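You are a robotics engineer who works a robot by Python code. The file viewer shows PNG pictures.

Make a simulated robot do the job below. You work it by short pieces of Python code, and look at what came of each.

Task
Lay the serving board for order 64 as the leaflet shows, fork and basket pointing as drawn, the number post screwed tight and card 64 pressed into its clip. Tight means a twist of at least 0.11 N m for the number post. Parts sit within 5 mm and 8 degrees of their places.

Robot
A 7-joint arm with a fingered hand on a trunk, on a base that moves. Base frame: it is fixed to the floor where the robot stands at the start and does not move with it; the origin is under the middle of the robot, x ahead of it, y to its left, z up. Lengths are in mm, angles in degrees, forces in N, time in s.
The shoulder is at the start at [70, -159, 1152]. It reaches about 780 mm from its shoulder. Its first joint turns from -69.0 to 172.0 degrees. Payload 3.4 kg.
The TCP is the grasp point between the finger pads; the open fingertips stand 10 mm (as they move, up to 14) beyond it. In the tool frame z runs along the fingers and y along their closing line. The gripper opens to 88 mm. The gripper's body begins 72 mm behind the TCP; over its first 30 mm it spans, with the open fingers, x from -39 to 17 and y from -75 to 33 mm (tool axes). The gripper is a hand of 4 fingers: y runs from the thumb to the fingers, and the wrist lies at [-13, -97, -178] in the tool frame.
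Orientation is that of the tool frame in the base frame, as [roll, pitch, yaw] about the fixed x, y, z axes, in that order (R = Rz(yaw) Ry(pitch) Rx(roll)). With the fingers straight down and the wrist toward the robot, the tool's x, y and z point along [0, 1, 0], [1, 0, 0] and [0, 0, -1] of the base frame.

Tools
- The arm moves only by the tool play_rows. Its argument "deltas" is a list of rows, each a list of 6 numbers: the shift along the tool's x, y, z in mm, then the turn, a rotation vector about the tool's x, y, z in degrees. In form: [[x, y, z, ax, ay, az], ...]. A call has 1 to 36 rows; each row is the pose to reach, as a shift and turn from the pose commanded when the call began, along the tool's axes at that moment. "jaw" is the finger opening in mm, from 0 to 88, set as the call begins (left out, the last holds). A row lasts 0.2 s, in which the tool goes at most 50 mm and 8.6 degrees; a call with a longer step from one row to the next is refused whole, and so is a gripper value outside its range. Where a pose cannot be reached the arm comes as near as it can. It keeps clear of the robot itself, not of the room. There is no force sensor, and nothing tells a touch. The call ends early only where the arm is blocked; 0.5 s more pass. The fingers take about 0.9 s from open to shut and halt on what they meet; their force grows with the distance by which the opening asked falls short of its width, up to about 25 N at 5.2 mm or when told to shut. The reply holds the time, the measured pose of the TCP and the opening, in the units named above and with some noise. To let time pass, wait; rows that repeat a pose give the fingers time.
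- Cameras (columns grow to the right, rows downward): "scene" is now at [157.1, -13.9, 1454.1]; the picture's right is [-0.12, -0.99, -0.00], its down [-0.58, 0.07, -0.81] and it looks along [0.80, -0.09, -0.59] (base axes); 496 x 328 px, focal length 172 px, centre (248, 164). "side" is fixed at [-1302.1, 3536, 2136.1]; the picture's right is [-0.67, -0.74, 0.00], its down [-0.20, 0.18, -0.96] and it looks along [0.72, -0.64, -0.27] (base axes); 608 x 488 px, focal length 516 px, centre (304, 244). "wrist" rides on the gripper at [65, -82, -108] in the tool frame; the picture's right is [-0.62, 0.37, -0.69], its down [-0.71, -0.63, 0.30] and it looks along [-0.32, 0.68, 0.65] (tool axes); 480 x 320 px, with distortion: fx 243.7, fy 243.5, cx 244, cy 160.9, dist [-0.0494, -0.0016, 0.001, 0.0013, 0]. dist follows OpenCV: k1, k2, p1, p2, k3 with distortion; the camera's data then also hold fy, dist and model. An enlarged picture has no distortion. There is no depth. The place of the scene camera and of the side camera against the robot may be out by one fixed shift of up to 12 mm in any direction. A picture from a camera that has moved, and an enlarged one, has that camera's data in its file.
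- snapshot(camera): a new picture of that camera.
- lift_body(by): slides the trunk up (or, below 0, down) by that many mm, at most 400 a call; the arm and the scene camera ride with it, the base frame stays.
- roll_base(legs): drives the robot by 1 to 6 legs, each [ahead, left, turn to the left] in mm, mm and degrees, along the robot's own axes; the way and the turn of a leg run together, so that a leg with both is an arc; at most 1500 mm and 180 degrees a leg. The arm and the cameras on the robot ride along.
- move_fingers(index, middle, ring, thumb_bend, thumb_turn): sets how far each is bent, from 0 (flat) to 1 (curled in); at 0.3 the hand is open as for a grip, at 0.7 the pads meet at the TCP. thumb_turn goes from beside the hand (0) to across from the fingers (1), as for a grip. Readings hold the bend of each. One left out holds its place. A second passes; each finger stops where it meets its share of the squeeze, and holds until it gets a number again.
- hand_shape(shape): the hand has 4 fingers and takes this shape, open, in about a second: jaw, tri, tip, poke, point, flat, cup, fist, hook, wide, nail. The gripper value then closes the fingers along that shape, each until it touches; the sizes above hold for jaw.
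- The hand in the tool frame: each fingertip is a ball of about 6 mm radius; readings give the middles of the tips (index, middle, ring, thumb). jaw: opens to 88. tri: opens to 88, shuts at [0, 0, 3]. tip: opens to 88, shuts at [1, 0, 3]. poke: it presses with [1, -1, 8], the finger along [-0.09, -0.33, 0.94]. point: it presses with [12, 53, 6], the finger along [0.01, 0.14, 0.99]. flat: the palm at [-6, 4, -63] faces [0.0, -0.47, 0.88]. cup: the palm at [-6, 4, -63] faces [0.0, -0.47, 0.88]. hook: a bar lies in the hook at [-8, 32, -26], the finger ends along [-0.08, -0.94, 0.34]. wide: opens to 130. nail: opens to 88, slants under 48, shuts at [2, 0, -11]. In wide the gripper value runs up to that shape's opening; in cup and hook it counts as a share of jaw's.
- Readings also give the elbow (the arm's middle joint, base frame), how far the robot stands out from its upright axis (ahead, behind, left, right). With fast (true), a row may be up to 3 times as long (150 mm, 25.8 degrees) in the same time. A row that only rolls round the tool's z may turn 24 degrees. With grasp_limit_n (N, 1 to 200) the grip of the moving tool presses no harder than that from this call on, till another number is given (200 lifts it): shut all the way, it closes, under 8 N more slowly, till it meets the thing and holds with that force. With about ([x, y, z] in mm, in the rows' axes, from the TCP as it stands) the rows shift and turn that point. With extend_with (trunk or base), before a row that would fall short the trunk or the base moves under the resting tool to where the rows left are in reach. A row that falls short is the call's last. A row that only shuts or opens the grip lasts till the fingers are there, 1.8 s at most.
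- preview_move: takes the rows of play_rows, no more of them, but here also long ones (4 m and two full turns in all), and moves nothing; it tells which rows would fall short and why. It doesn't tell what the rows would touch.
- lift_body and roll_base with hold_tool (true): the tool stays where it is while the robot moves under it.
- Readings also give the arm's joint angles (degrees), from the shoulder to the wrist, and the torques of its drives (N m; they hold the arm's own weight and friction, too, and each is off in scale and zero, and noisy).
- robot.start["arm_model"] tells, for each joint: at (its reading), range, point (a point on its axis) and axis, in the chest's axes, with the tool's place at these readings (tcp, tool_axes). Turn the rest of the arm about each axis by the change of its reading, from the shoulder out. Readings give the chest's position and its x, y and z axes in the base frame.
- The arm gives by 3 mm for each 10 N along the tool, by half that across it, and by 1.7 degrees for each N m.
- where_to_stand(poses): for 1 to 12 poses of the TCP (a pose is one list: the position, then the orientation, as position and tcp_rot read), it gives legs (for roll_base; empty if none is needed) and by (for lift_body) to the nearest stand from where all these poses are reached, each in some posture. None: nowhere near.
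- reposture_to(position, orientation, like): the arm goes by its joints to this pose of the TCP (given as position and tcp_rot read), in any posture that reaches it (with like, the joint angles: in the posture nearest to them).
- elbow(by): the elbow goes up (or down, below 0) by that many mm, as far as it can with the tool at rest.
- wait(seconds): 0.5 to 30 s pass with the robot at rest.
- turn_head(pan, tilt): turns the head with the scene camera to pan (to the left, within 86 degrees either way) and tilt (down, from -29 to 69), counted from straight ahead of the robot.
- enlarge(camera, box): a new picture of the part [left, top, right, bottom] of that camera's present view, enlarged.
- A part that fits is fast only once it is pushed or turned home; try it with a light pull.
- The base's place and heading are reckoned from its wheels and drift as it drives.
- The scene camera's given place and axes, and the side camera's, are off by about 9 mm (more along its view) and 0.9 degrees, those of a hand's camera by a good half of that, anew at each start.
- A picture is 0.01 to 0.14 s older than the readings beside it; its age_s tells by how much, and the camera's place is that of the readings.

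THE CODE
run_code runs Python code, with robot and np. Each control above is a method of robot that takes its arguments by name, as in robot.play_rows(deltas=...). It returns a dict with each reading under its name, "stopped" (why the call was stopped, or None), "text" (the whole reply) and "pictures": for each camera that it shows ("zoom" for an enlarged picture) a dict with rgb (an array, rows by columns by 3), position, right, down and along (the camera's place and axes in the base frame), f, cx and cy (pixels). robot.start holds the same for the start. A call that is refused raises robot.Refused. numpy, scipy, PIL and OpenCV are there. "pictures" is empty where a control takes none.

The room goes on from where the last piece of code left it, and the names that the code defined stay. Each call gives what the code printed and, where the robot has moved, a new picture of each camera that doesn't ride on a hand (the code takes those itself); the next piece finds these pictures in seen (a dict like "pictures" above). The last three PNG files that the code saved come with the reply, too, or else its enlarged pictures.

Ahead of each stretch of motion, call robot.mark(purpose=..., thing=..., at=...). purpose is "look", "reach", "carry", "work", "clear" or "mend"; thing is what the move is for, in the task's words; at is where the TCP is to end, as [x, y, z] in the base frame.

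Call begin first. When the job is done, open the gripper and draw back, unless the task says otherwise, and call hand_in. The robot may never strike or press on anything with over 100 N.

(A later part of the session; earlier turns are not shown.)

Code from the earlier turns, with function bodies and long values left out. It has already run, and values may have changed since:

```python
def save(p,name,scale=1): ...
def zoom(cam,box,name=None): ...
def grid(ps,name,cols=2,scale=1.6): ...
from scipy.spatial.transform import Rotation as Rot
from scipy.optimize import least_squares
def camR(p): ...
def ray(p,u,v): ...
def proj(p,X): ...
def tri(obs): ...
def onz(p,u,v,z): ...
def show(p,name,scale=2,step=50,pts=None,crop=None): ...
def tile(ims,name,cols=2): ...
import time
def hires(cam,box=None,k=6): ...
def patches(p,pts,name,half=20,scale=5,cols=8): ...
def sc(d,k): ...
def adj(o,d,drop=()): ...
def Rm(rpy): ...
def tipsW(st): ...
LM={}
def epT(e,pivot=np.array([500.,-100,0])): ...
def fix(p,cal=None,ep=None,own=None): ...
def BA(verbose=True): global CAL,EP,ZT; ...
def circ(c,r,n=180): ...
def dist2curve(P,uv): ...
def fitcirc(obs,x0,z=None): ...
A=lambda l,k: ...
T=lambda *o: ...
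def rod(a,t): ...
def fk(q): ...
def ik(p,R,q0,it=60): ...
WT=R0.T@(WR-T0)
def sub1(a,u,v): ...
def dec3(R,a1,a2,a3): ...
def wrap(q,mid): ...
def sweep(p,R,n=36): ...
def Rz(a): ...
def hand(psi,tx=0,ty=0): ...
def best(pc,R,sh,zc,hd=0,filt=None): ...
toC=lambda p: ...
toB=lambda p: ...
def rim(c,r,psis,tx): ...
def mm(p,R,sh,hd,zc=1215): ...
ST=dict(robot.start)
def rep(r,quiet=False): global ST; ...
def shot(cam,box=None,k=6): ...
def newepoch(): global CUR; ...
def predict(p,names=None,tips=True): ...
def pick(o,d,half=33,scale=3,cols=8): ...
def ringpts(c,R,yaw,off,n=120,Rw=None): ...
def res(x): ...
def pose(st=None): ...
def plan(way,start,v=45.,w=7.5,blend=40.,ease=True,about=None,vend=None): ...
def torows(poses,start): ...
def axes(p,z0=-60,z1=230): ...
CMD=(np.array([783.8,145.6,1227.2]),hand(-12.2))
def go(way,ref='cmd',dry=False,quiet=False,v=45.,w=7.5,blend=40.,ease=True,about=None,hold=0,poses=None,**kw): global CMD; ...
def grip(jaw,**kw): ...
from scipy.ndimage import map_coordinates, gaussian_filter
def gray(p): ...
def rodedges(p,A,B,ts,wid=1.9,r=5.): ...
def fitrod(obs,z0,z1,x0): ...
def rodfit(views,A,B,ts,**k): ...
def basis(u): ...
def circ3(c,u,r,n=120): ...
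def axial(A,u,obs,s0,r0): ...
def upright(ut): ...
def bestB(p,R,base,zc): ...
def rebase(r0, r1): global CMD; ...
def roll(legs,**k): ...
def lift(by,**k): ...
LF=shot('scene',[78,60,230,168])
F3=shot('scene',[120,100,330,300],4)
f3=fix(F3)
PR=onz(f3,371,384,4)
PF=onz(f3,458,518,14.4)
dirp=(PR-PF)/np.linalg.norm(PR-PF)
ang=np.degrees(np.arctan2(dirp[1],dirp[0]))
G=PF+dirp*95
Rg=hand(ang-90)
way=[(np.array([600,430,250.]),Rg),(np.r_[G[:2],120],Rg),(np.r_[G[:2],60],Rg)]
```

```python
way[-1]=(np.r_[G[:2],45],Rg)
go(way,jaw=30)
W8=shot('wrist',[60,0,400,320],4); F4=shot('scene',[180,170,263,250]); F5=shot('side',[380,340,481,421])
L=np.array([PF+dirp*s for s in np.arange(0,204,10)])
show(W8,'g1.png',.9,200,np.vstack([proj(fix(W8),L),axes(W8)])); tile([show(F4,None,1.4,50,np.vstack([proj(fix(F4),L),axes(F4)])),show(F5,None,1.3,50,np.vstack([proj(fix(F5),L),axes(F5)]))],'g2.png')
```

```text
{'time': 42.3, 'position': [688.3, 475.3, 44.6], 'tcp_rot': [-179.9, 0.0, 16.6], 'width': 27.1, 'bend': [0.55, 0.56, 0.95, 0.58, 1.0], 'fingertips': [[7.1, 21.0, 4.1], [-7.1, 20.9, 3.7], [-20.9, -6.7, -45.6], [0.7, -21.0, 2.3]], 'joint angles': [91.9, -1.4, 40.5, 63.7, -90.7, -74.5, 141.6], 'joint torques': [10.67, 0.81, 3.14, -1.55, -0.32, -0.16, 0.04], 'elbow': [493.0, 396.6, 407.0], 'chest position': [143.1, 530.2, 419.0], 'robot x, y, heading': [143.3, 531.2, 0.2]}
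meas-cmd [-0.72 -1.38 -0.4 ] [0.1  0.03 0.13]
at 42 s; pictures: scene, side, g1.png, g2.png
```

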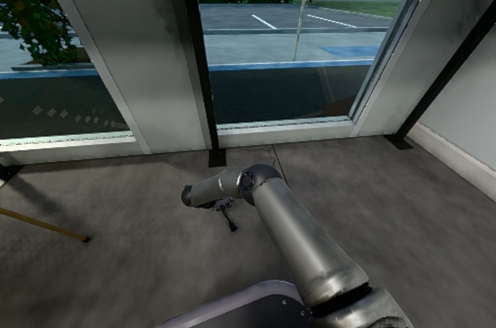

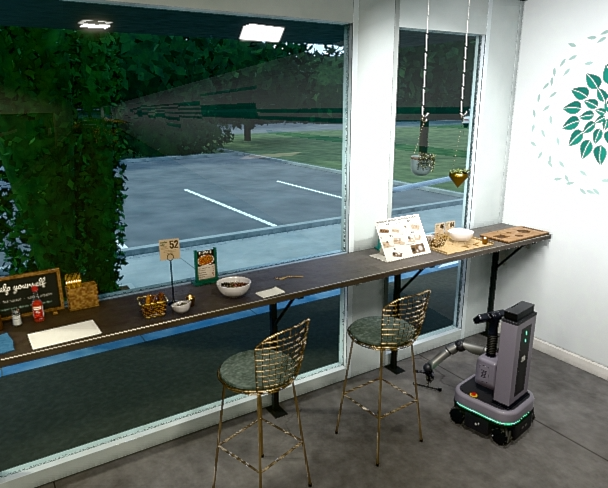

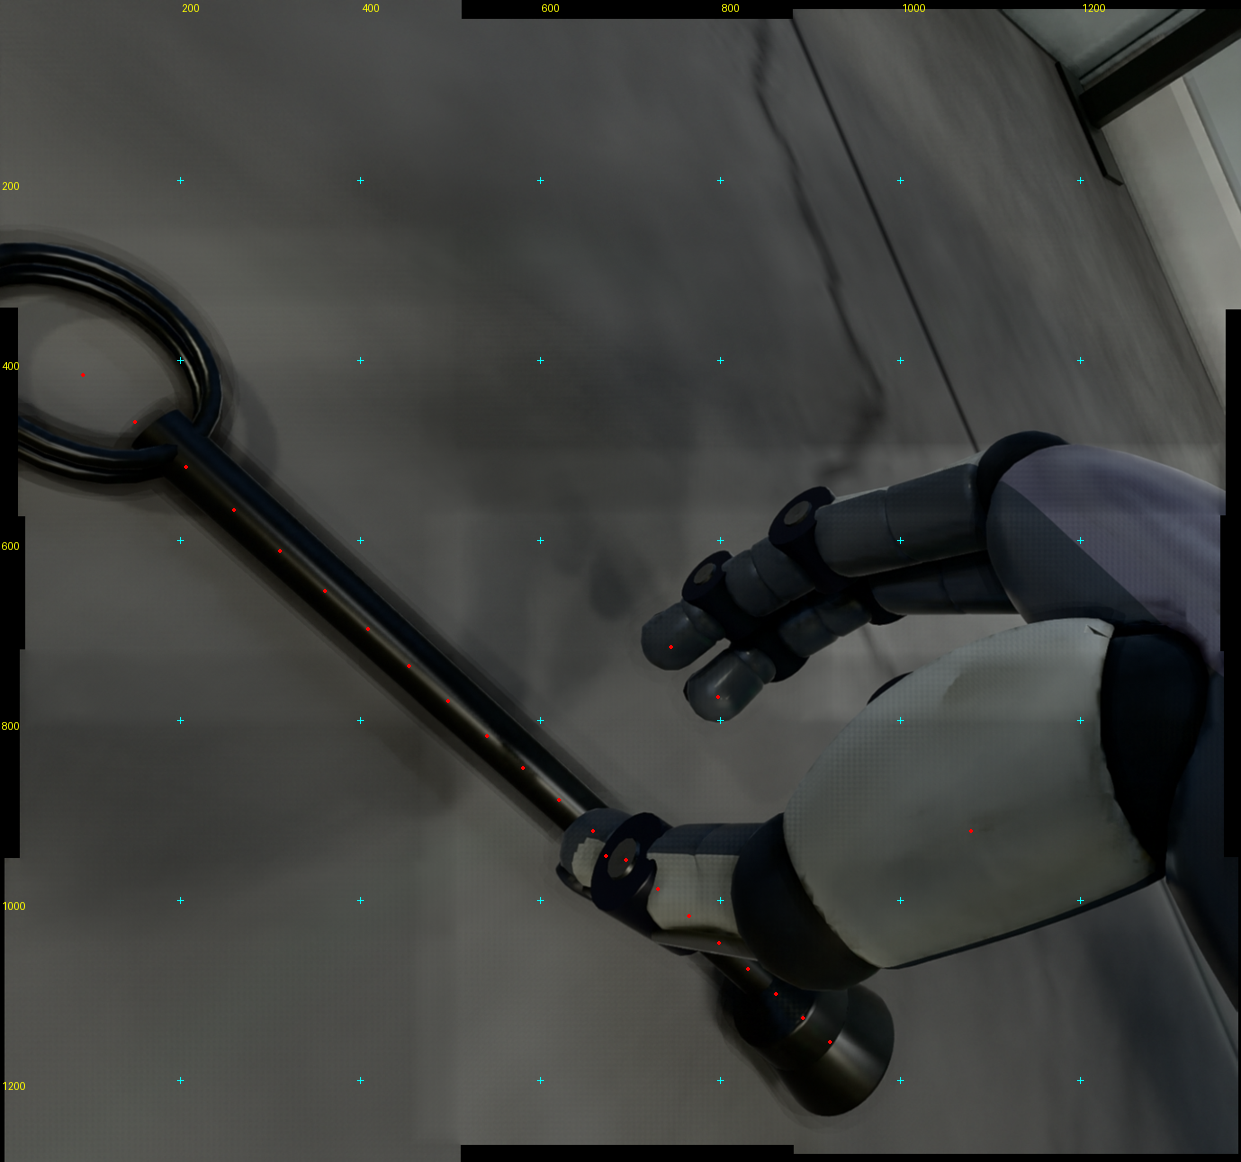

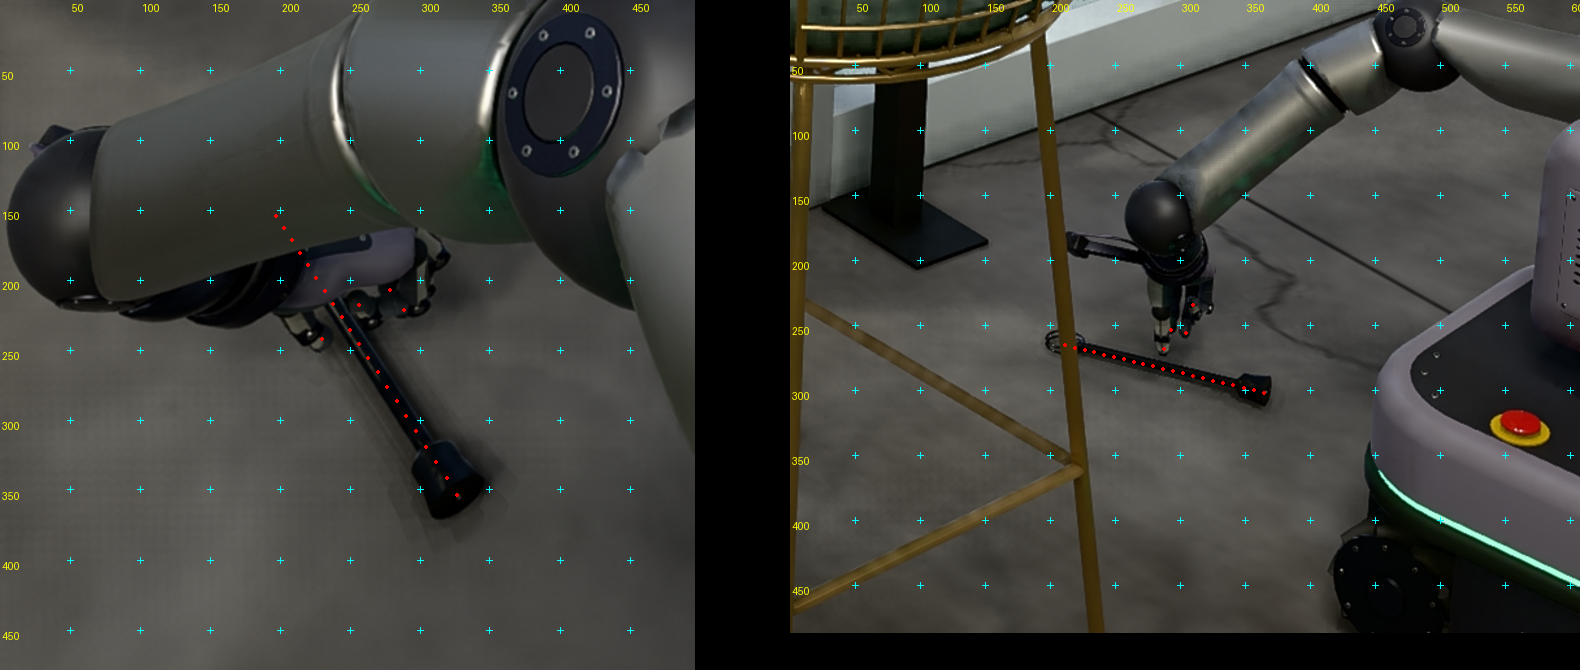

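```python
def rodedges(p,A,B,ts,wid=2.2,r=4.5,thr=.35):
    q=fix(p); g=gray(p); out=[]; H,W=g.shape
    for t in ts:
        X=A+(B-A)*t; c=proj(q,X)[0]
        if not(8<c[0]<W-8 and 8<c[1]<H-8): continue
        d=proj(q,X+(B-A)*.01)[0]-c; d/=np.linalg.norm(d); n=np.array([-d[1],d[0]])
        o_,dr=ray(q,*c); u=(B-A)/np.linalg.norm(B-A); m=np.cross(u,dr); m/=np.linalg.norm(m); rp=abs((proj(q,X+m*r)[0]-c)@n)
        s=np.arange(-wid*rp-8,wid*rp+8,.25)
        pr=np.mean([map_coordinates(g,[(c[1]+n[1]*s+d[1]*k),(c[0]+n[0]*s+d[0]*k)],order=1,mode='nearest') for k in(-2,0,2)],0); gr=np.gradient(pr); best_=None
        for w in np.arange(int(rp*2*.85*4),int(rp*2*1.18*4)+1):
            scv=np.minimum(-gr[:-w],gr[w:]); i=scv.argmax()
            if best_ is None or scv[i]>best_[0]: best_=(scv[i],i,i+w)
        if best_[0]>thr: out+= [c+n*s[best_[1]],c+n*s[best_[2]]]
    return np.array(out)
def rodline(views,A,B,ts,wid=2.2,ww=.15,pr=True):
    E=[(p,rodedges(p,A,B,t,wid)) for p,t in zip(views,ts)]; E=[e for e in E if len(e[1])>=6]
    u0=(B-A)/np.linalg.norm(B-A); a=np.cross(u0,np.eye(3)[np.abs(u0).argmin()]); a/=np.linalg.norm(a); b=np.cross(u0,a)
    RS=[[ray(fix(p),*e) for e in e_] for p,e_ in E]
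    def ends(x): return A+a*x[0]+b*x[1],B+a*x[2]+b*x[3]
    def res(x,det=False):
        A2,B2=ends(x); u=(B2-A2)/np.linalg.norm(B2-A2); r=[]; dd=[]
        for (p,_),rs in zip(E,RS):
            v=[]
            for o_,d in rs: n=np.cross(u,d); n/=np.linalg.norm(n); v.append((o_-A2)@n)
            v=np.array(v).reshape(-1,2); w={'wrist':1,'scene':.7,'side':.3}[p['cam']]
            r+=[w*v.mean(1)]; dd.append((p['cam'],len(v),round(float(np.median(v.mean(1))),2),round(float(np.median(np.abs(v[:,0]-v[:,1]))/2),2)))
            if p['cam']=='wrist': r+=[ww*10*(np.abs(v[:,0]-v[:,1])/2-4.6)]
        return dd if det else np.concatenate(r+[x*.003])
    s=least_squares(res,np.zeros(4)); s=least_squares(res,s.x,loss='soft_l1',f_scale=.2); A2,B2=ends(s.x)
    if pr:
        with np.printoptions(precision=2): print('rod',A2,B2,res(s.x,True))
    return A2,B2,E
A_,B_=PF+dirp*35,PF+dirp*180
A2,B2,E=rodline([W8,F4,F5,F3],A_,B_,[np.linspace(.4,.95,16),np.linspace(.02,.5,12),np.linspace(.05,.9,12),np.linspace(.05,.9,14)],ww=.02)
tile([show(p,None,k,0,e) for (p,e),k in zip(E,(.5,1.2,1,.7))],'g1.png')
```

```text
rod [631.43 460.59  15.21] [770.4  501.5    8.75] [('wrist', 16, -0.01, 4.49), ('scene', 12, 0.01, 3.86), ('side', 12, -0.0, 3.92), ('scene', 14, 0.05, 3.79)]
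at 42 s; pictures: g1.png
```

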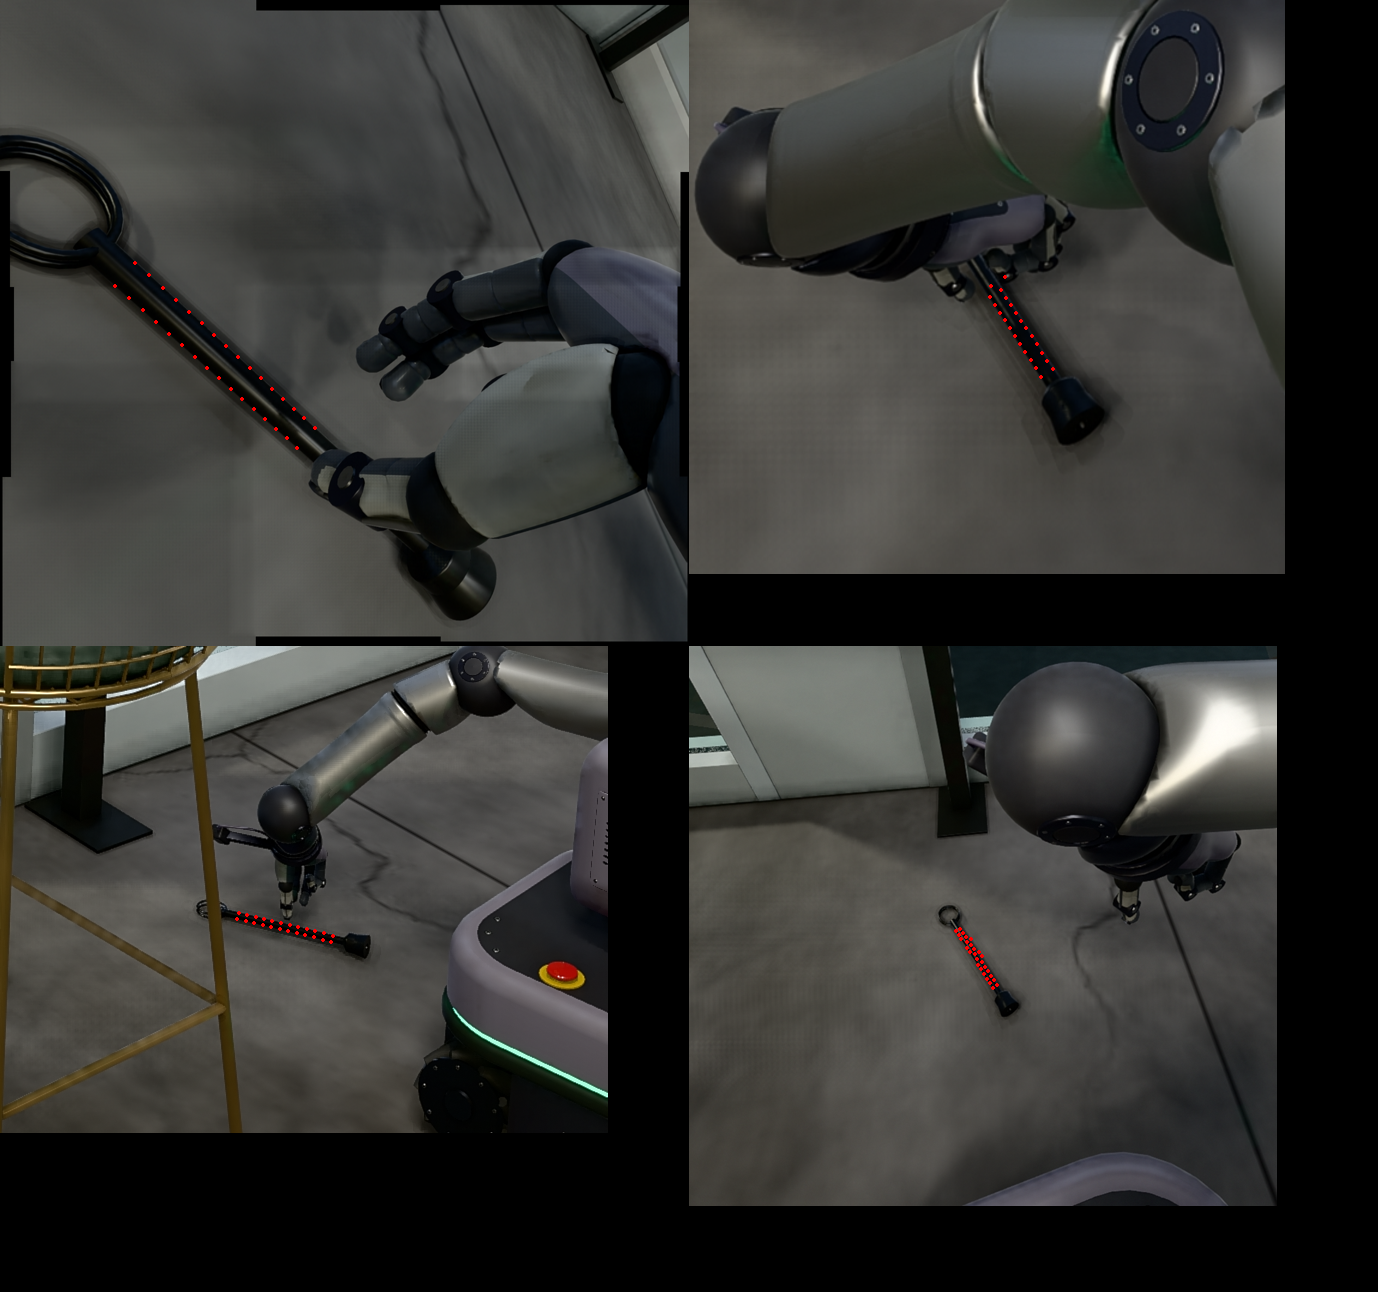

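```python
u=(B2-A2)/np.linalg.norm(B2-A2); G=A2+u*(80-35); Rg=hand(np.degrees(np.arctan2(u[1],u[0]))-90); print(G)
off=pose()[0]-CMD[0]
go([(np.r_[G[:2],13.8]-off,Rg)],v=14)
r=grip(0,grasp_limit_n=18)
W9=shot('wrist',[60,40,400,320],4); F4=shot('scene',[180,170,263,250]); F5=shot('side',[380,340,481,421])
A3,B3,E=rodline([W9,F4,F5],A2,B2,[np.linspace(.45,.95,16),np.linspace(.0,.25,12),np.linspace(.05,.9,12)],ww=.02)
def intool(A,B,st=None):
    P,R=pose(st); a=R.T@(A-P); u=R.T@(B-A); u/=np.linalg.norm(u); a=a-u*a[0]/u[0]
    with np.printoptions(precision=2): print('rod in tool at x=0',a,'dir',u,'deg',np.degrees(u[1:]))
    return a,u
intool(A3,B3); show(W9,'g1.png',.9,200,np.vstack([E[0][1],axes(W9)]))
```

```text
[674.6 473.3  13.2]
{'time': 43.5, 'position': [677.0, 473.0, 14.8], 'tcp_rot': [-179.9, -0.1, 16.6], 'width': 27.1, 'bend': [0.55, 0.56, 0.95, 0.58, 1.0], 'fingertips': [[7.1, 21.0, 4.1], [-7.1, 20.9, 3.7], [-20.9, -6.7, -45.6], [0.7, -21.0, 2.3]], 'joint angles': [86.9, -1.7, 40.1, 62.1, -94.1, -73.1, 144.3], 'joint torques': [9.74, -0.55, 3.06, -1.28, -0.34, -0.15, 0.05], 'elbow': [487.9, 400.1, 391.4], 'chest position': [143.5, 530.2, 426.0], 'robot x, y, heading': [143.3, 531.2, 0.2]}
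meas-cmd [ 1.72 -1.66  0.6 ] [ 0.12 -0.07  0.19]
{'time': 44.9, 'position': [676.7, 473.1, 14.4], 'tcp_rot': [-179.9, 0.0, 16.6], 'width': 1.6, 'bend': [0.68, 0.69, 0.97, 0.67, 1.0], 'fingertips': [[8.5, 4.7, 4.0], [-7.1, 6.0, 3.4], [-20.8, -6.0, -48.5], [0.1, -9.4, 3.3]], 'joint angles': [86.9, -1.7, 40.1, 62.2, -94.1, -73.1, 144.3], 'joint torques': [10.23, -0.63, 3.3, -1.58, -0.32, -0.24, -0.01], 'elbow': [487.9, 400.1, 391.4], 'chest position': [143.5, 530.2, 426.0], 'robot x, y, heading': [143.3, 531.2, 0.2]}
meas-cmd [ 1.42 -1.56  0.2 ] [0.1  0.03 0.19]
rod [631.1  462.    17.07] [769.01 506.23   8.83] [('wrist', 16, -0.03, 4.48), ('scene', 12, 0.05, 3.87), ('side', 12, 0.62, 3.9)]
rod in tool at x=0 [ 0.   -3.36  0.  ] dir [ 1.   -0.02  0.06] deg [-1.17  3.26]
at 45 s; pictures: scene, side, g1.png
```

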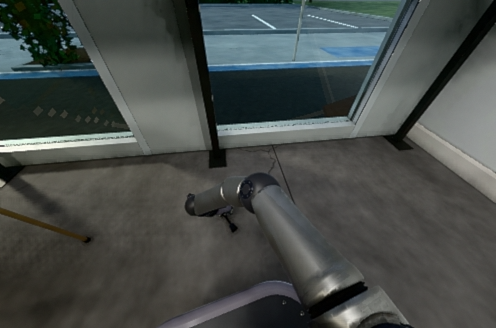

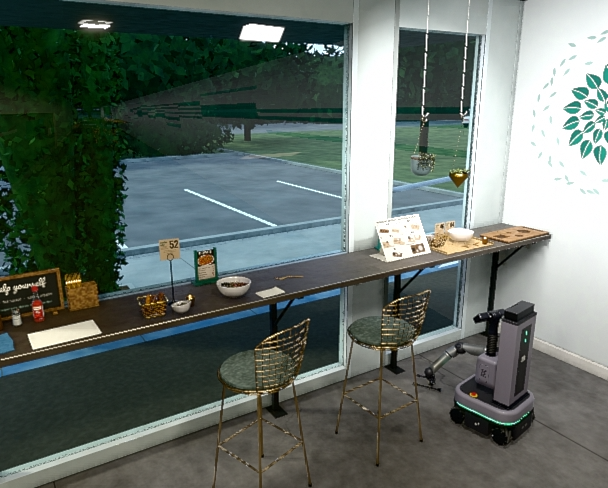

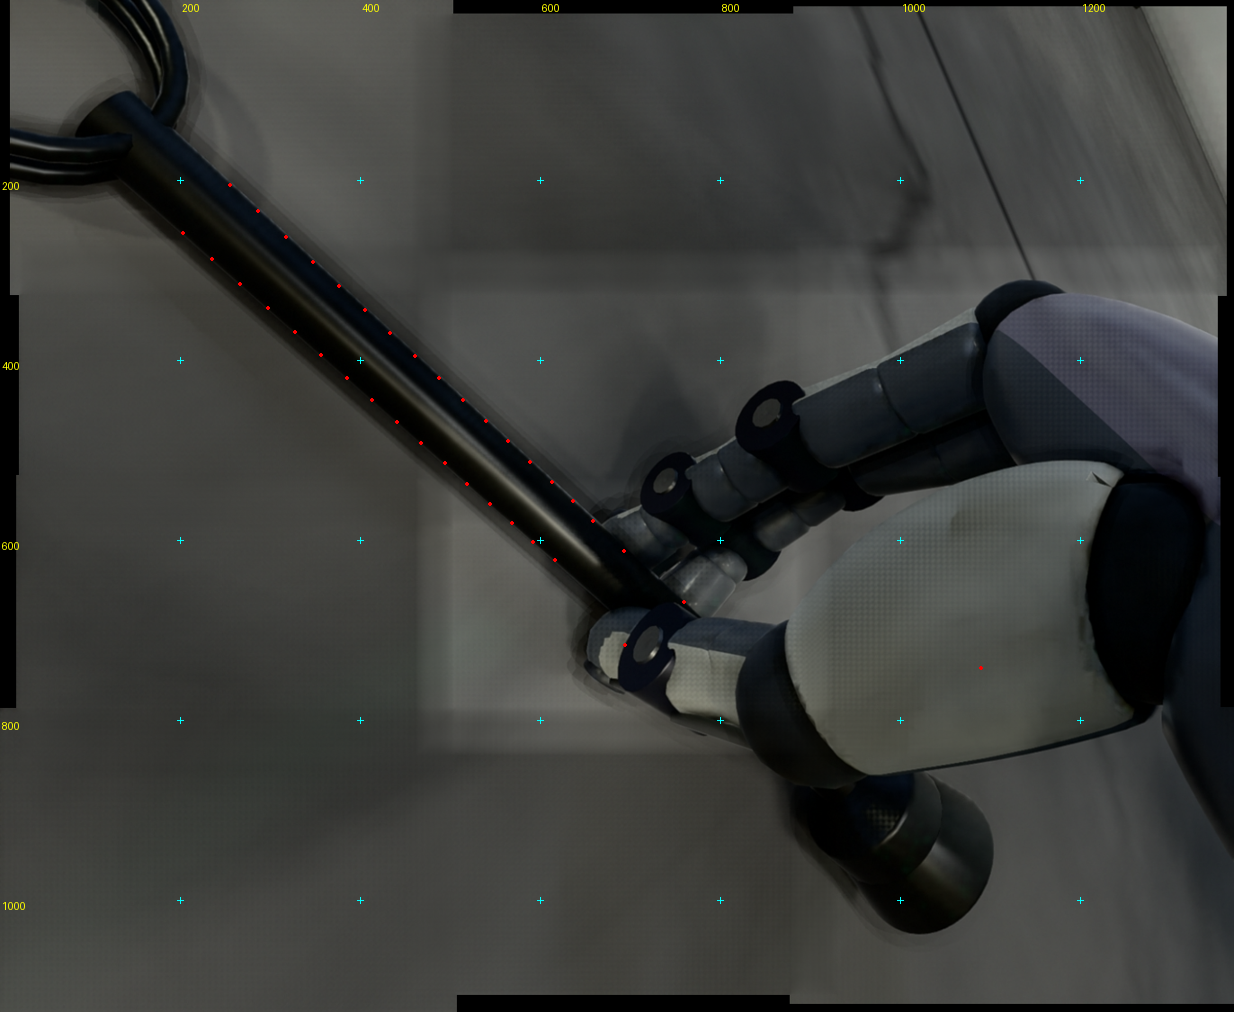

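```python
a_t,u_t=intool(A3,B3)
def heldrod(a_t,u_t,box=[60,40,330,260],extra=(),ts=(),ww=.15,lo=18,hi=85):
    W=shot('wrist',box,4); P,R=pose(); A=P+R@(a_t+u_t*-45); B=P+R@(a_t+u_t*100)
    A,B,E=rodline([W]+list(extra),A,B,[np.linspace((lo+45)/145,(hi+45)/145,16)]+list(ts),ww=ww); return (*intool(A,B),W,E)
go([(CMD[0]+[0,0,25],CMD[1])],v=12)
a1,u1,W10,E=heldrod(a_t,u_t)
time.sleep(2.5)
r=rep(robot.wait(seconds=1))
a2,u2,W11,E=heldrod(a_t,u_t)
tile([show(W10,None,.7,0),show(W11,None,.7,0,E[0][1])],'g1.png')
```

```text
rod in tool at x=0 [ 0.   -3.36  0.  ] dir [ 1.   -0.02  0.06] deg [-1.17  3.26]
{'time': 46.3, 'position': [676.7, 474.7, 39.2], 'tcp_rot': [-179.9, 0.0, 16.6], 'width': 0.0, 'bend': [0.71, 0.72, 1.0, 0.7, 1.0], 'fingertips': [[8.8, -0.7, 2.8], [-5.6, 1.7, 0.7], [-20.4, -5.5, -54.9], [0.7, -2.7, 1.7]], 'joint angles': [91.3, -0.5, 40.6, 67.0, -92.7, -74.3, 144.8], 'joint torques': [10.81, 0.08, 3.62, -1.67, -0.26, -0.3, -0.07], 'elbow': [492.3, 396.3, 412.2], 'chest position': [143.6, 530.2, 426.0], 'robot x, y, heading': [143.3, 531.2, 0.2]}
meas-cmd [1.42 0.04 0.  ] [0.1  0.03 0.19]
rod [632.96 464.2   41.76] [770.81 508.41  33.52] []
rod in tool at x=0 [ 0.   -3.36  0.  ] dir [ 1.   -0.02  0.06] deg [-1.17  3.26]
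{'time': 47.3, 'position': [676.8, 474.8, 39.2], 'tcp_rot': [-179.9, 0.0, 16.6], 'width': 0.0, 'bend': [0.71, 0.72, 1.0, 0.7, 1.0], 'fingertips': [[8.8, -0.7, 2.8], [-5.6, 1.7, 0.7], [-20.4, -5.5, -54.9], [-0.3, -2.4, -0.5]], 'joint angles': [91.3, -0.5, 40.6, 66.9, -92.7, -74.3, 144.8], 'joint torques': [10.4, 0.06, 3.53, -1.65, -0.32, -0.27, -0.02], 'elbow': [492.3, 396.3, 412.2], 'chest position': [143.6, 530.2, 426.0], 'robot x, y, heading': [143.3, 531.2, 0.2]}
rod [633.06 464.3   41.76] [770.91 508.51  33.52] []
rod in tool at x=0 [ 0.   -3.36  0.  ] dir [ 1.   -0.02  0.06] deg [-1.17  3.26]
Traceback (most recent call last):
  File "code41", line 11, in <module>
    tile([show(W10,None,.7,0),show(W11,None,.7,0,E[0][1])],'g1.png')
                                                 ~^^^
IndexError: list index out of range
at 47 s; pictures: scene, side, 453_zoom.png, 454_zoom.png, 455_zoom.png
```

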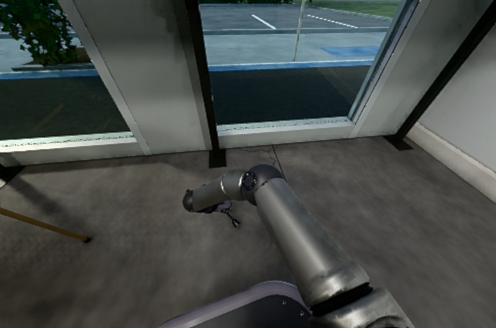

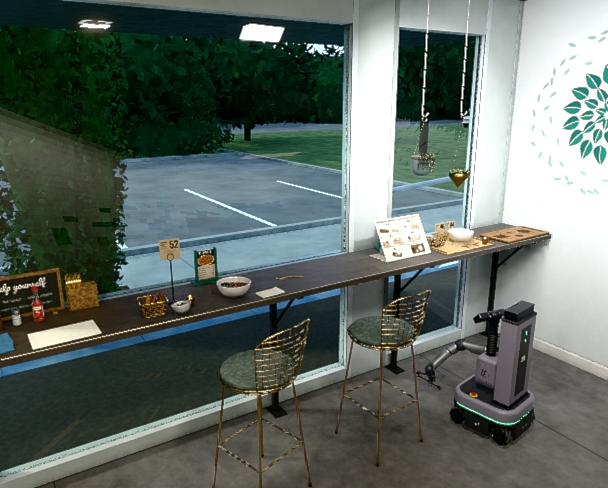

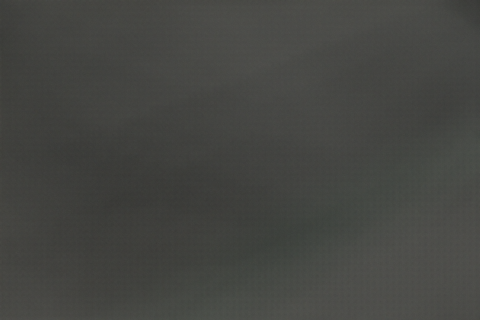

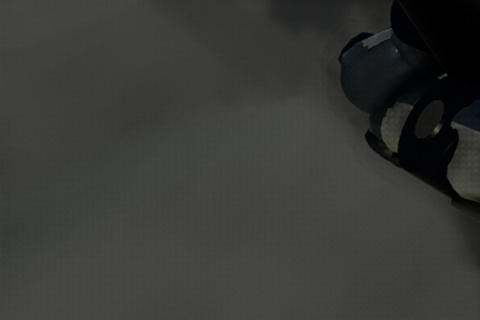

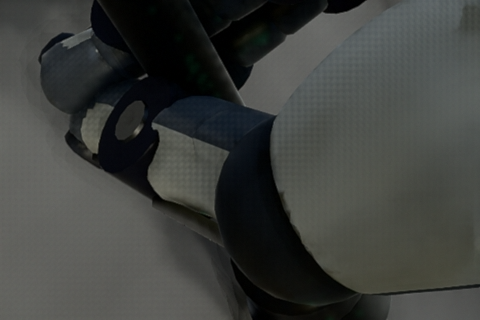

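```python
W12=shot('wrist',None,3); F4=shot('scene',[180,170,263,250]); F5=shot('side',[380,340,481,421])
show(W12,'g1.png',1,200,axes(W12)); tile([show(F4,None,1.4,50,axes(F4)),show(F5,None,2.6,50,axes(F5),(150,130,450,350))],'g2.png')
```

```text
at 47 s; pictures: g1.png, g2.png
```

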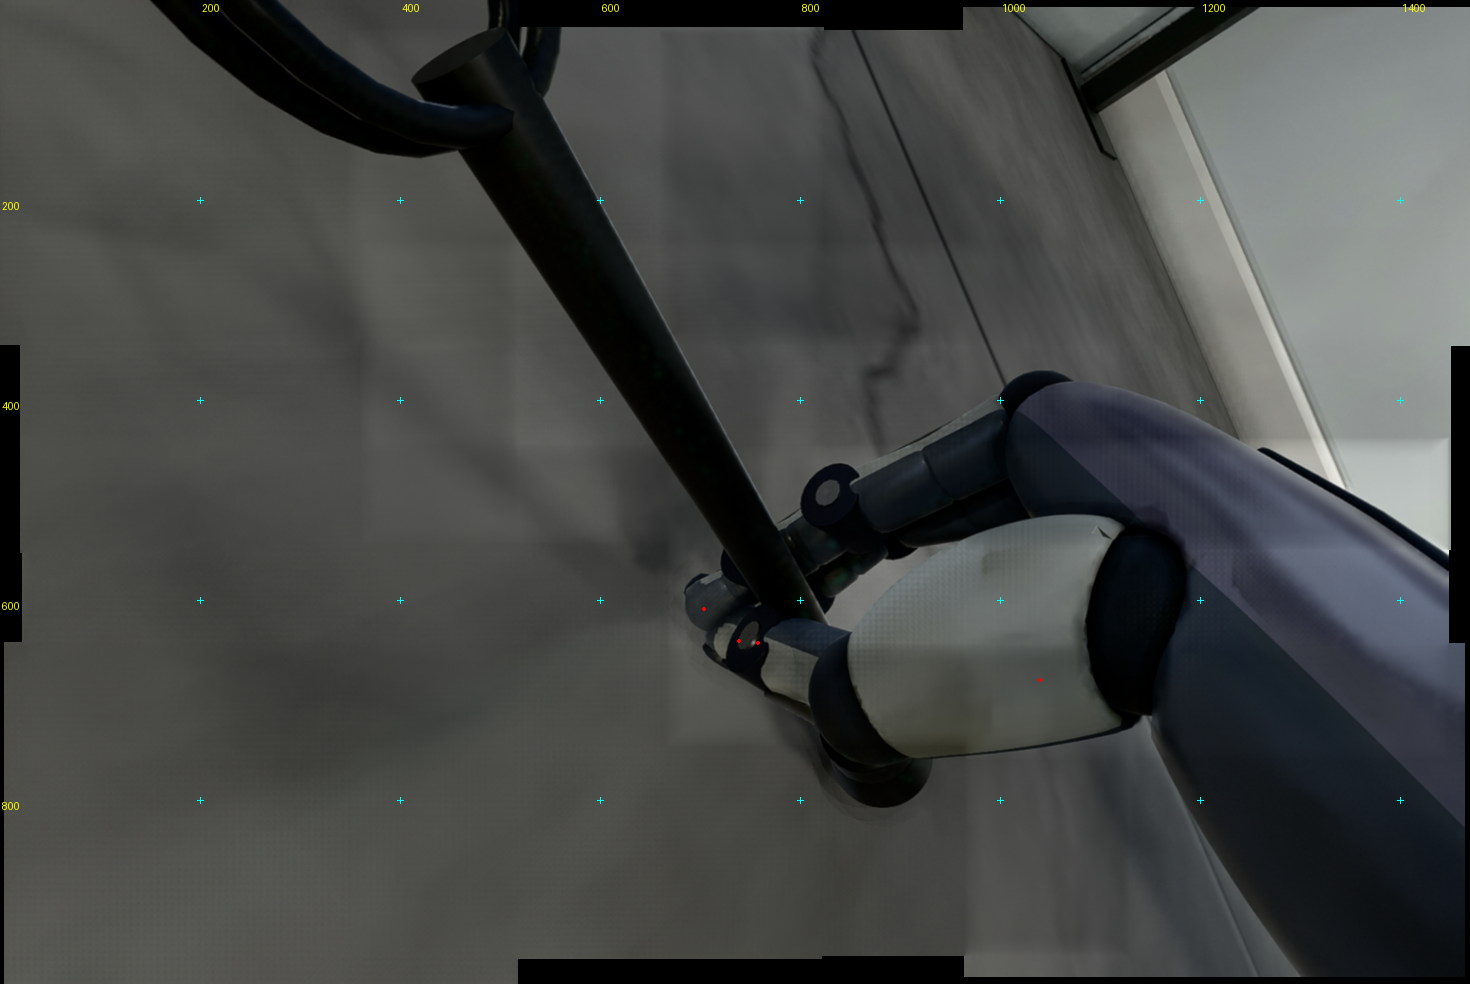

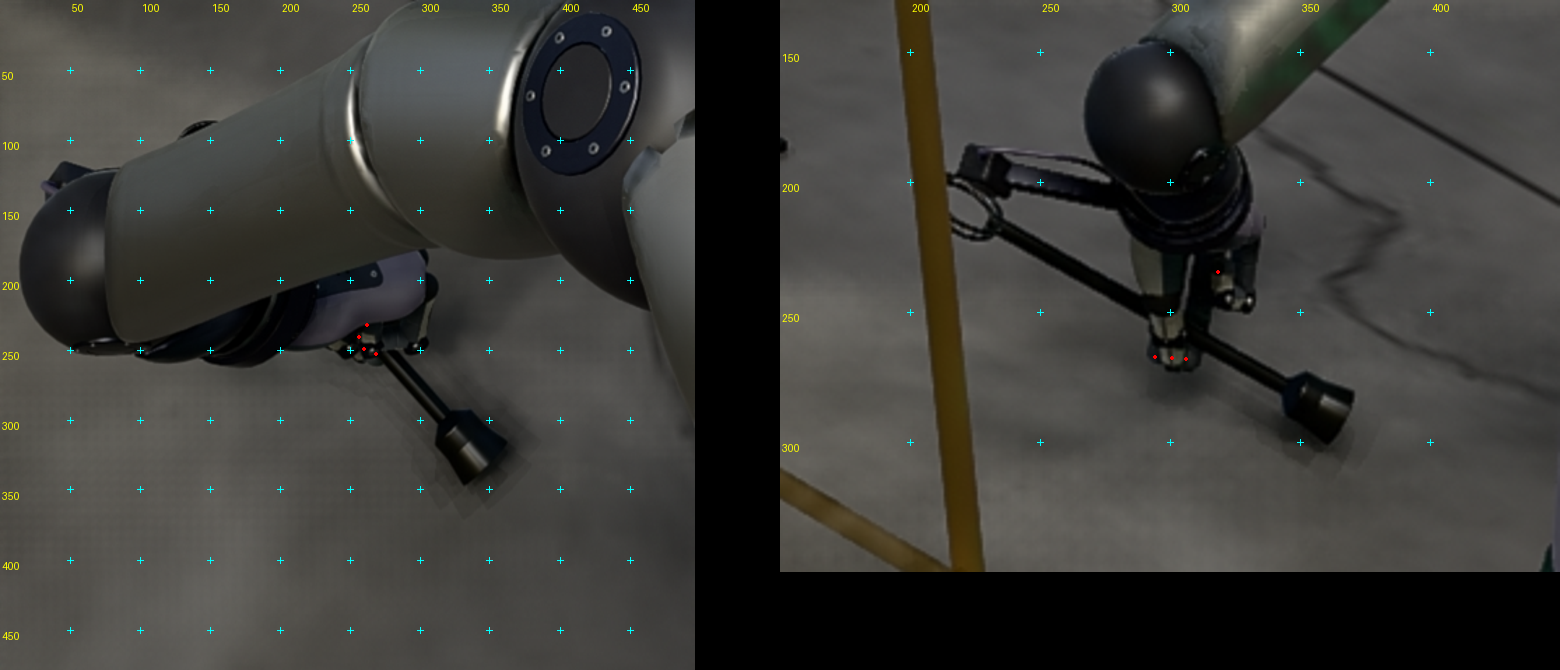

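```python
w12,f4,f5=fix(W12),fix(F4),fix(F5)
Ta=tri([(w12,460,56),(f5,150+(997-780)/2.6,130+226/2.6)]); Tb=tri([(f4,448/1.4,415/1.4),(f5,150+(1287-780)/2.6,130+385/2.6)]); print(Ta,Tb)
A4,B4,E=rodline([W12,F4,F5],Tb[0],Ta[0],[np.linspace(.42,.85,16),np.linspace(.03,.2,10),np.r_[np.linspace(.03,.2,6),np.linspace(.55,.9,8)]],ww=.05)
intool(A4,B4); u4=(B4-A4)/np.linalg.norm(B4-A4); foot=B4-189*u4; print('foot',foot,'lowest',foot[2]-14.4*np.hypot(*u4[:2]))
INC=40.
UT=np.array([np.cos(np.radians(INC)),0,-np.sin(np.radians(INC))])   # post axis (foot to ring) in the tool frame
def floorhand(u):
    y=np.cross([0,0,-1.],u); y/=np.linalg.norm(y); return Rot.align_vectors([u,y],[UT,[0,1,0]])[0].as_matrix()
uf=np.array([.96,.283,-.05]); uf/=np.linalg.norm(uf); Rf=floorhand(uf); Gf=np.array([598,450,15.5])+13.5*uf
print(Rf, 'camera',Gf+Rf@[65,-82,-108],'wrist',Gf+Rf@WT)
for zc in (385,425): 
    o=bestB(Gf,Rf,(143.3,531.2,.2),zc); print(zc,None if o is None else (o[0],o[1].round()))
go([(Gf-Rf[:,2]*45,Rf),(Gf,Rf)],dry=True)
```

```text
(array([750.8, 525.1, 100.1]), [2.4, 2.4]) (array([632.3, 444.6,  31.4]), [0.6, 0.6])
rod [632.13 445.88  30.13] [753.1  523.12  98.31] [('wrist', 16, 0.08, 4.38), ('scene', 10, -0.04, 4.22), ('side', 14, -0.59, 4.25)]
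rod in tool at x=0 [ -0.     0.32 -16.16] dir [ 0.87 -0.25 -0.43] deg [-14.27 -24.56]
foot [609.2 431.2  17.2] lowest 4.20492549271791
[[ 0.7  0.3 -0.7]
 [ 0.2 -1.  -0.2]
 [-0.7  0.  -0.7]] camera [703.9 566.7  49.8] wrist [690.7 578.3 153.7]
385 (np.float64(9.394330084713815), array([ 77., -14.,  32.,  29., 112., 104., -83.]))
425 None
8 rows; would fall short: row 6, 7, 8 (row 6: the arm is stretched; short by 8.0 mm and 7.0 degrees; no clear posture reaches the last pose from here; it does with the base 100.0 mm ahead and 0.0 to the left; it does with the tool turned by [21.0, -16.0, -14.0] degrees about the base axes; with extend_with the robot looks for a place from which the rows are in reach)
fingertips at the last pose, as now bent (base frame): [[617.0, 454.0, 7.0], [608.0, 449.0, 18.0], [632.0, 463.0, 69.0], [613.0, 455.0, 14.0]]
at 47 s; pictures: scene, side
```

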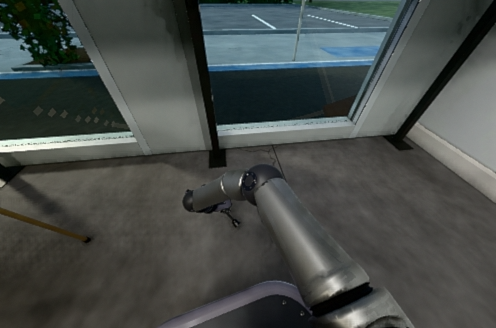

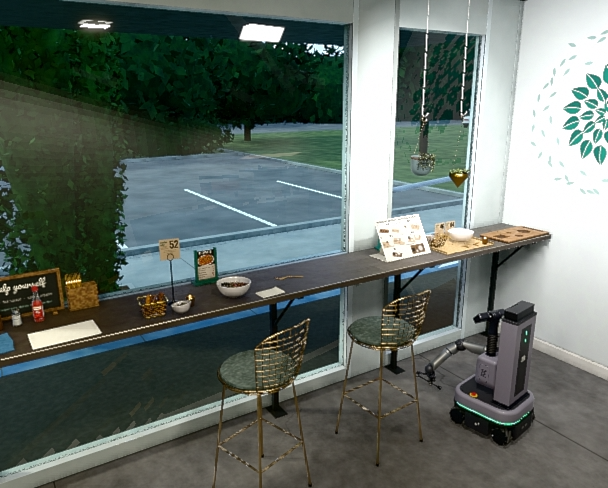

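```python
robot.mark(purpose='mend',thing='number post (regrip at its foot)',at=[620,440,17])
go([(CMD[0]+[3,2,-22],CMD[1])],v=12,quiet=True)
grip(52,quiet=True)
go([(CMD[0]+[0,0,45],CMD[1])],v=30)
W13=shot('wrist',[0,0,400,320],4); F4=shot('scene',[180,170,263,250]); F5=shot('side',[380,340,481,421])
show(W13,'g1.png',.8,200,axes(W13)); tile([show(F4,None,1.4,50,axes(F4)),show(F5,None,2.6,50,axes(F5),(150,130,450,350))],'g2.png')
```

```text
meas-cmd [ 2.72 -1.36  0.5 ] [0.1  0.03 0.19]
meas-cmd [ 2.72 -1.36  0.6 ] [0.1  0.03 0.19]
{'time': 51.1, 'position': [679.1, 475.8, 62.2], 'tcp_rot': [-179.9, -0.1, 16.7], 'width': 50.7, 'bend': [0.46, 0.46, 0.95, 0.48, 1.0], 'fingertips': [[7.5, 32.0, 2.4], [-6.1, 32.6, 3.6], [-21.5, -6.1, -47.2], [0.0, -33.5, 1.6]], 'joint angles': [94.6, 0.8, 42.6, 69.7, -92.1, -76.5, 144.2], 'joint torques': [10.52, 0.97, 3.92, -1.45, -0.2, -0.29, -0.07], 'elbow': [491.5, 387.4, 423.7], 'chest position': [143.2, 529.7, 421.9], 'robot x, y, heading': [143.3, 531.2, 0.2]}
meas-cmd [ 0.82 -0.86  0.  ] [ 0.12 -0.07  0.29]
at 51 s; pictures: scene, side, g1.png, g2.png
```

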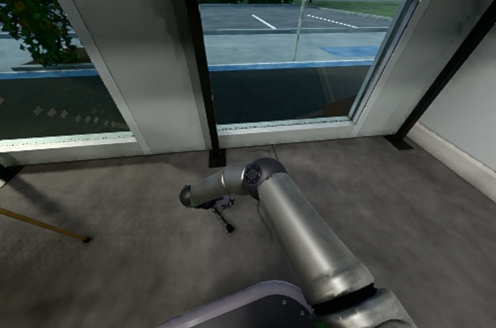

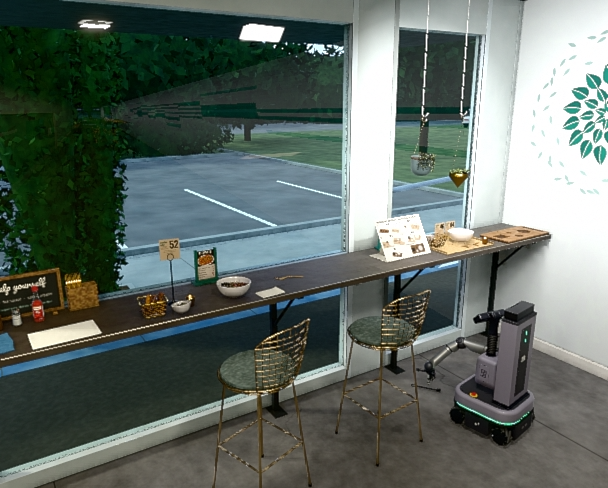

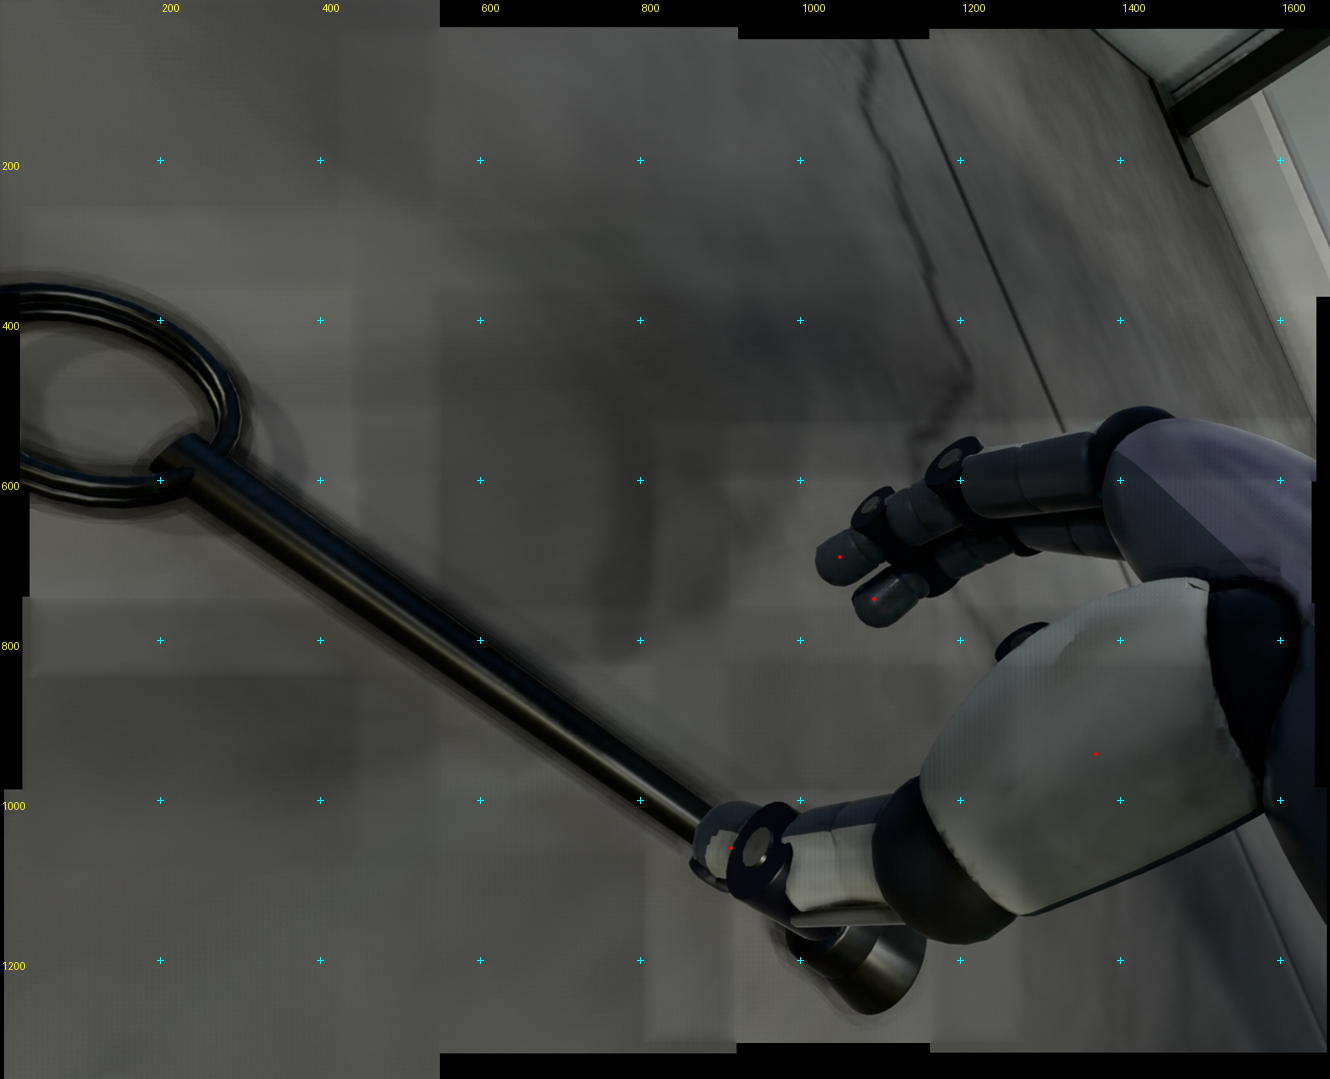

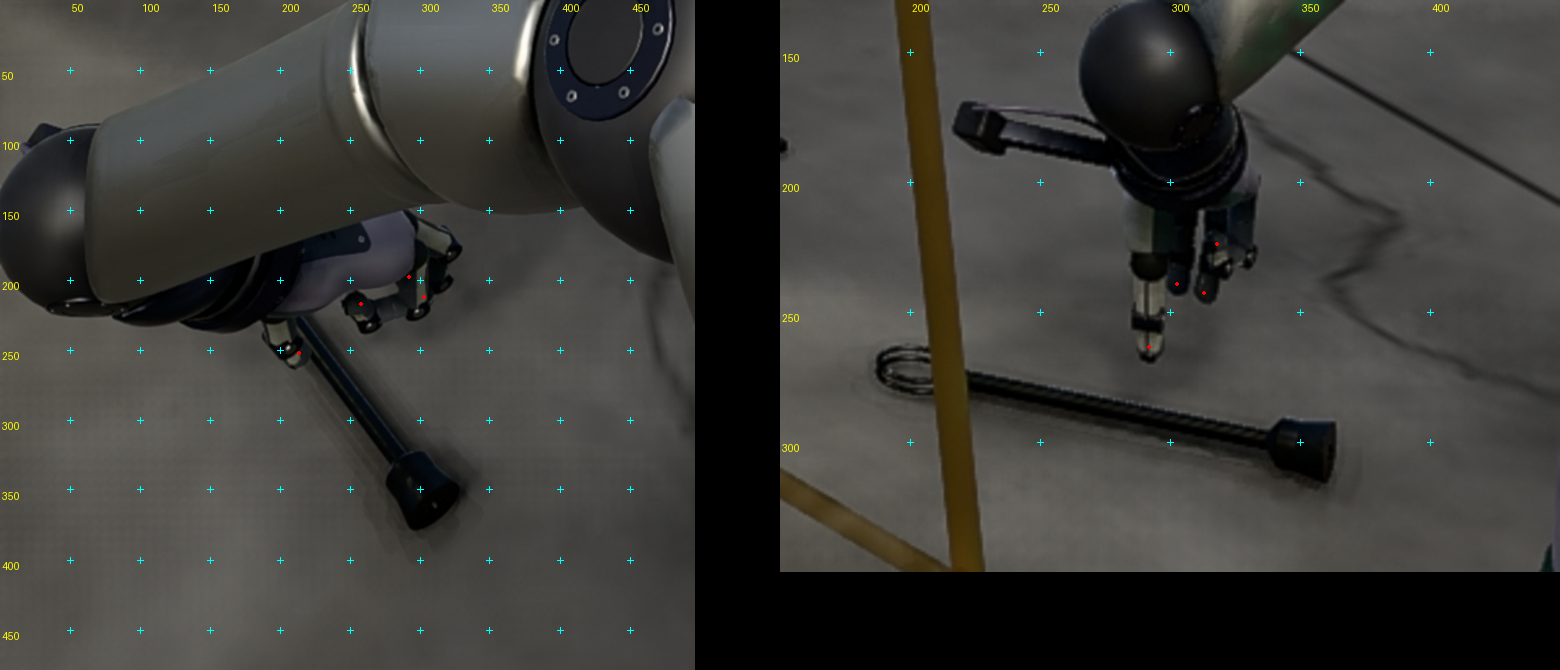

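```python
w,f4,f5=fix(W13),fix(F4),fix(F5)
Ta=onz(w,172/.8,450/.8,8); Tb=onz(f4,287,333,16); print(Ta,Tb)
A4,B4,E=rodline([W13,F4,F5],Tb,Ta,[np.linspace(.35,.88,16),np.linspace(.03,.4,10),np.linspace(.03,.85,12)],ww=.03)
uf=(B4-A4)/np.linalg.norm(B4-A4)
x,e=axial(A4,uf,[(W13,[(872/.8,1014/.8),(912/.8,985/.8),(926/.8,940/.8)]),(F4,[(415/1.4,529/1.4),(460/1.4,487/1.4),(445/1.4,515/1.4)])],-28,14.4); print(x,e)
foot=A4+uf*x[0]; print('foot',foot,'yaw',np.degrees(np.arctan2(uf[1],uf[0])),'slope',np.degrees(uf[2]))
Rf=floorhand(uf); Gf=foot+13.5*uf
for base in [(143,531,0),(200,560,0),(220,600,0),(240,560,0)]:
    print(base,[(lambda o:None if o is None else (int(o[0]),o[1].round().astype(int).tolist()))(bestB(Gf,Rf,base,zc)) for zc in (385,425)])
RU=Rot.align_vectors([[0,0,1],[0,-1,0]],[UT,[0,1,0]])[0].as_matrix()  # post upright, hand pointing along +x and down
print(RU,RU@WT)
up=lambda a:Rz(a)@RU
for base in [(266,-2,0),(266,-100,0),(320,-60,0)]:
  for zc in (1150,1212):
    print(base,zc,[(a,(lambda o:None if o is None else int(o[0]))(bestB(np.r_[LM['stud'][:2],1088],up(a),base,zc))) for a in range(-140,141,20)])
```

```text
[773.1 527.2   8. ] [620.5 471.9  16. ]
rod [620.72 471.53  16.6 ] [773.4  526.2    6.26] [('wrist', 16, -0.19, 4.5), ('scene', 10, 0.41, 3.91), ('side', 12, 0.18, 3.9)]
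[-27.   12.5] [2.8 2.6 3.7 1.7 4.7 2.1]
foot [595.3 462.4  18.3] yaw 19.700477292181592 slope -3.6438523599139407
(143, 531, 0) [(8, [76, -14, 39, 28, 103, 106, -84]), None]
(200, 560, 0) [(16, [92, -6, 31, 66, 115, 94, -66]), (16, [80, -3, 41, 57, 102, 98, -66])]
(220, 600, 0) [(22, [96, 0, 29, 78, 113, 89, -62]), (22, [88, -1, 30, 70, 109, 89, -63])]
(240, 560, 0) [(20, [93, -2, 36, 79, 112, 93, -57]), (20, [85, -3, 36, 71, 108, 93, -58])]
[[ 0.6  0.   0.8]
 [ 0.  -1.   0. ]
 [ 0.8  0.  -0.6]] [-144.3   96.9  104.6]
(266, -2, 0) 1150 [(-140, None), (-120, None), (-100, 12), (-80, 27), (-60, 22), (-40, 16), (-20, 12), (0, 15), (20, 19), (40, 29), (60, 40), (80, 50), (100, 31), (120, None), (140, None)]
(266, -2, 0) 1212 [(-140, None), (-120, None), (-100, 16), (-80, 32), (-60, 30), (-40, 23), (-20, 18), (0, 14), (20, 18), (40, 29), (60, 40), (80, 48), (100, 36), (120, None), (140, None)]
(266, -100, 0) 1150 [(-140, None), (-120, None), (-100, 8), (-80, 19), (-60, 22), (-40, 16), (-20, 12), (0, 5), (20, 5), (40, 12), (60, 24), (80, 40), (100, 26), (120, 30), (140, 7)]
(266, -100, 0) 1212 [(-140, None), (-120, None), (-100, 14), (-80, 24), (-60, 29), (-40, 24), (-20, 12), (0, 4), (20, 4), (40, 12), (60, 24), (80, 40), (100, 30), (120, 35), (140, 12)]
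(320, -60, 0) 1150 [(-140, None), (-120, 6), (-100, 15), (-80, 21), (-60, 14), (-40, 7), (-20, 2), (0, None), (20, 1), (40, 11), (60, 24), (80, 36), (100, 40), (120, 21), (140, 6)]
(320, -60, 0) 1212 [(-140, None), (-120, 11), (-100, 21), (-80, 28), (-60, 23), (-40, 12), (-20, 2), (0, None), (20, 0), (40, 10), (60, 24), (80, 35), (100, 45), (120, 26), (140, 11)]
at 51 s; pictures: none, as the robot has not moved
```

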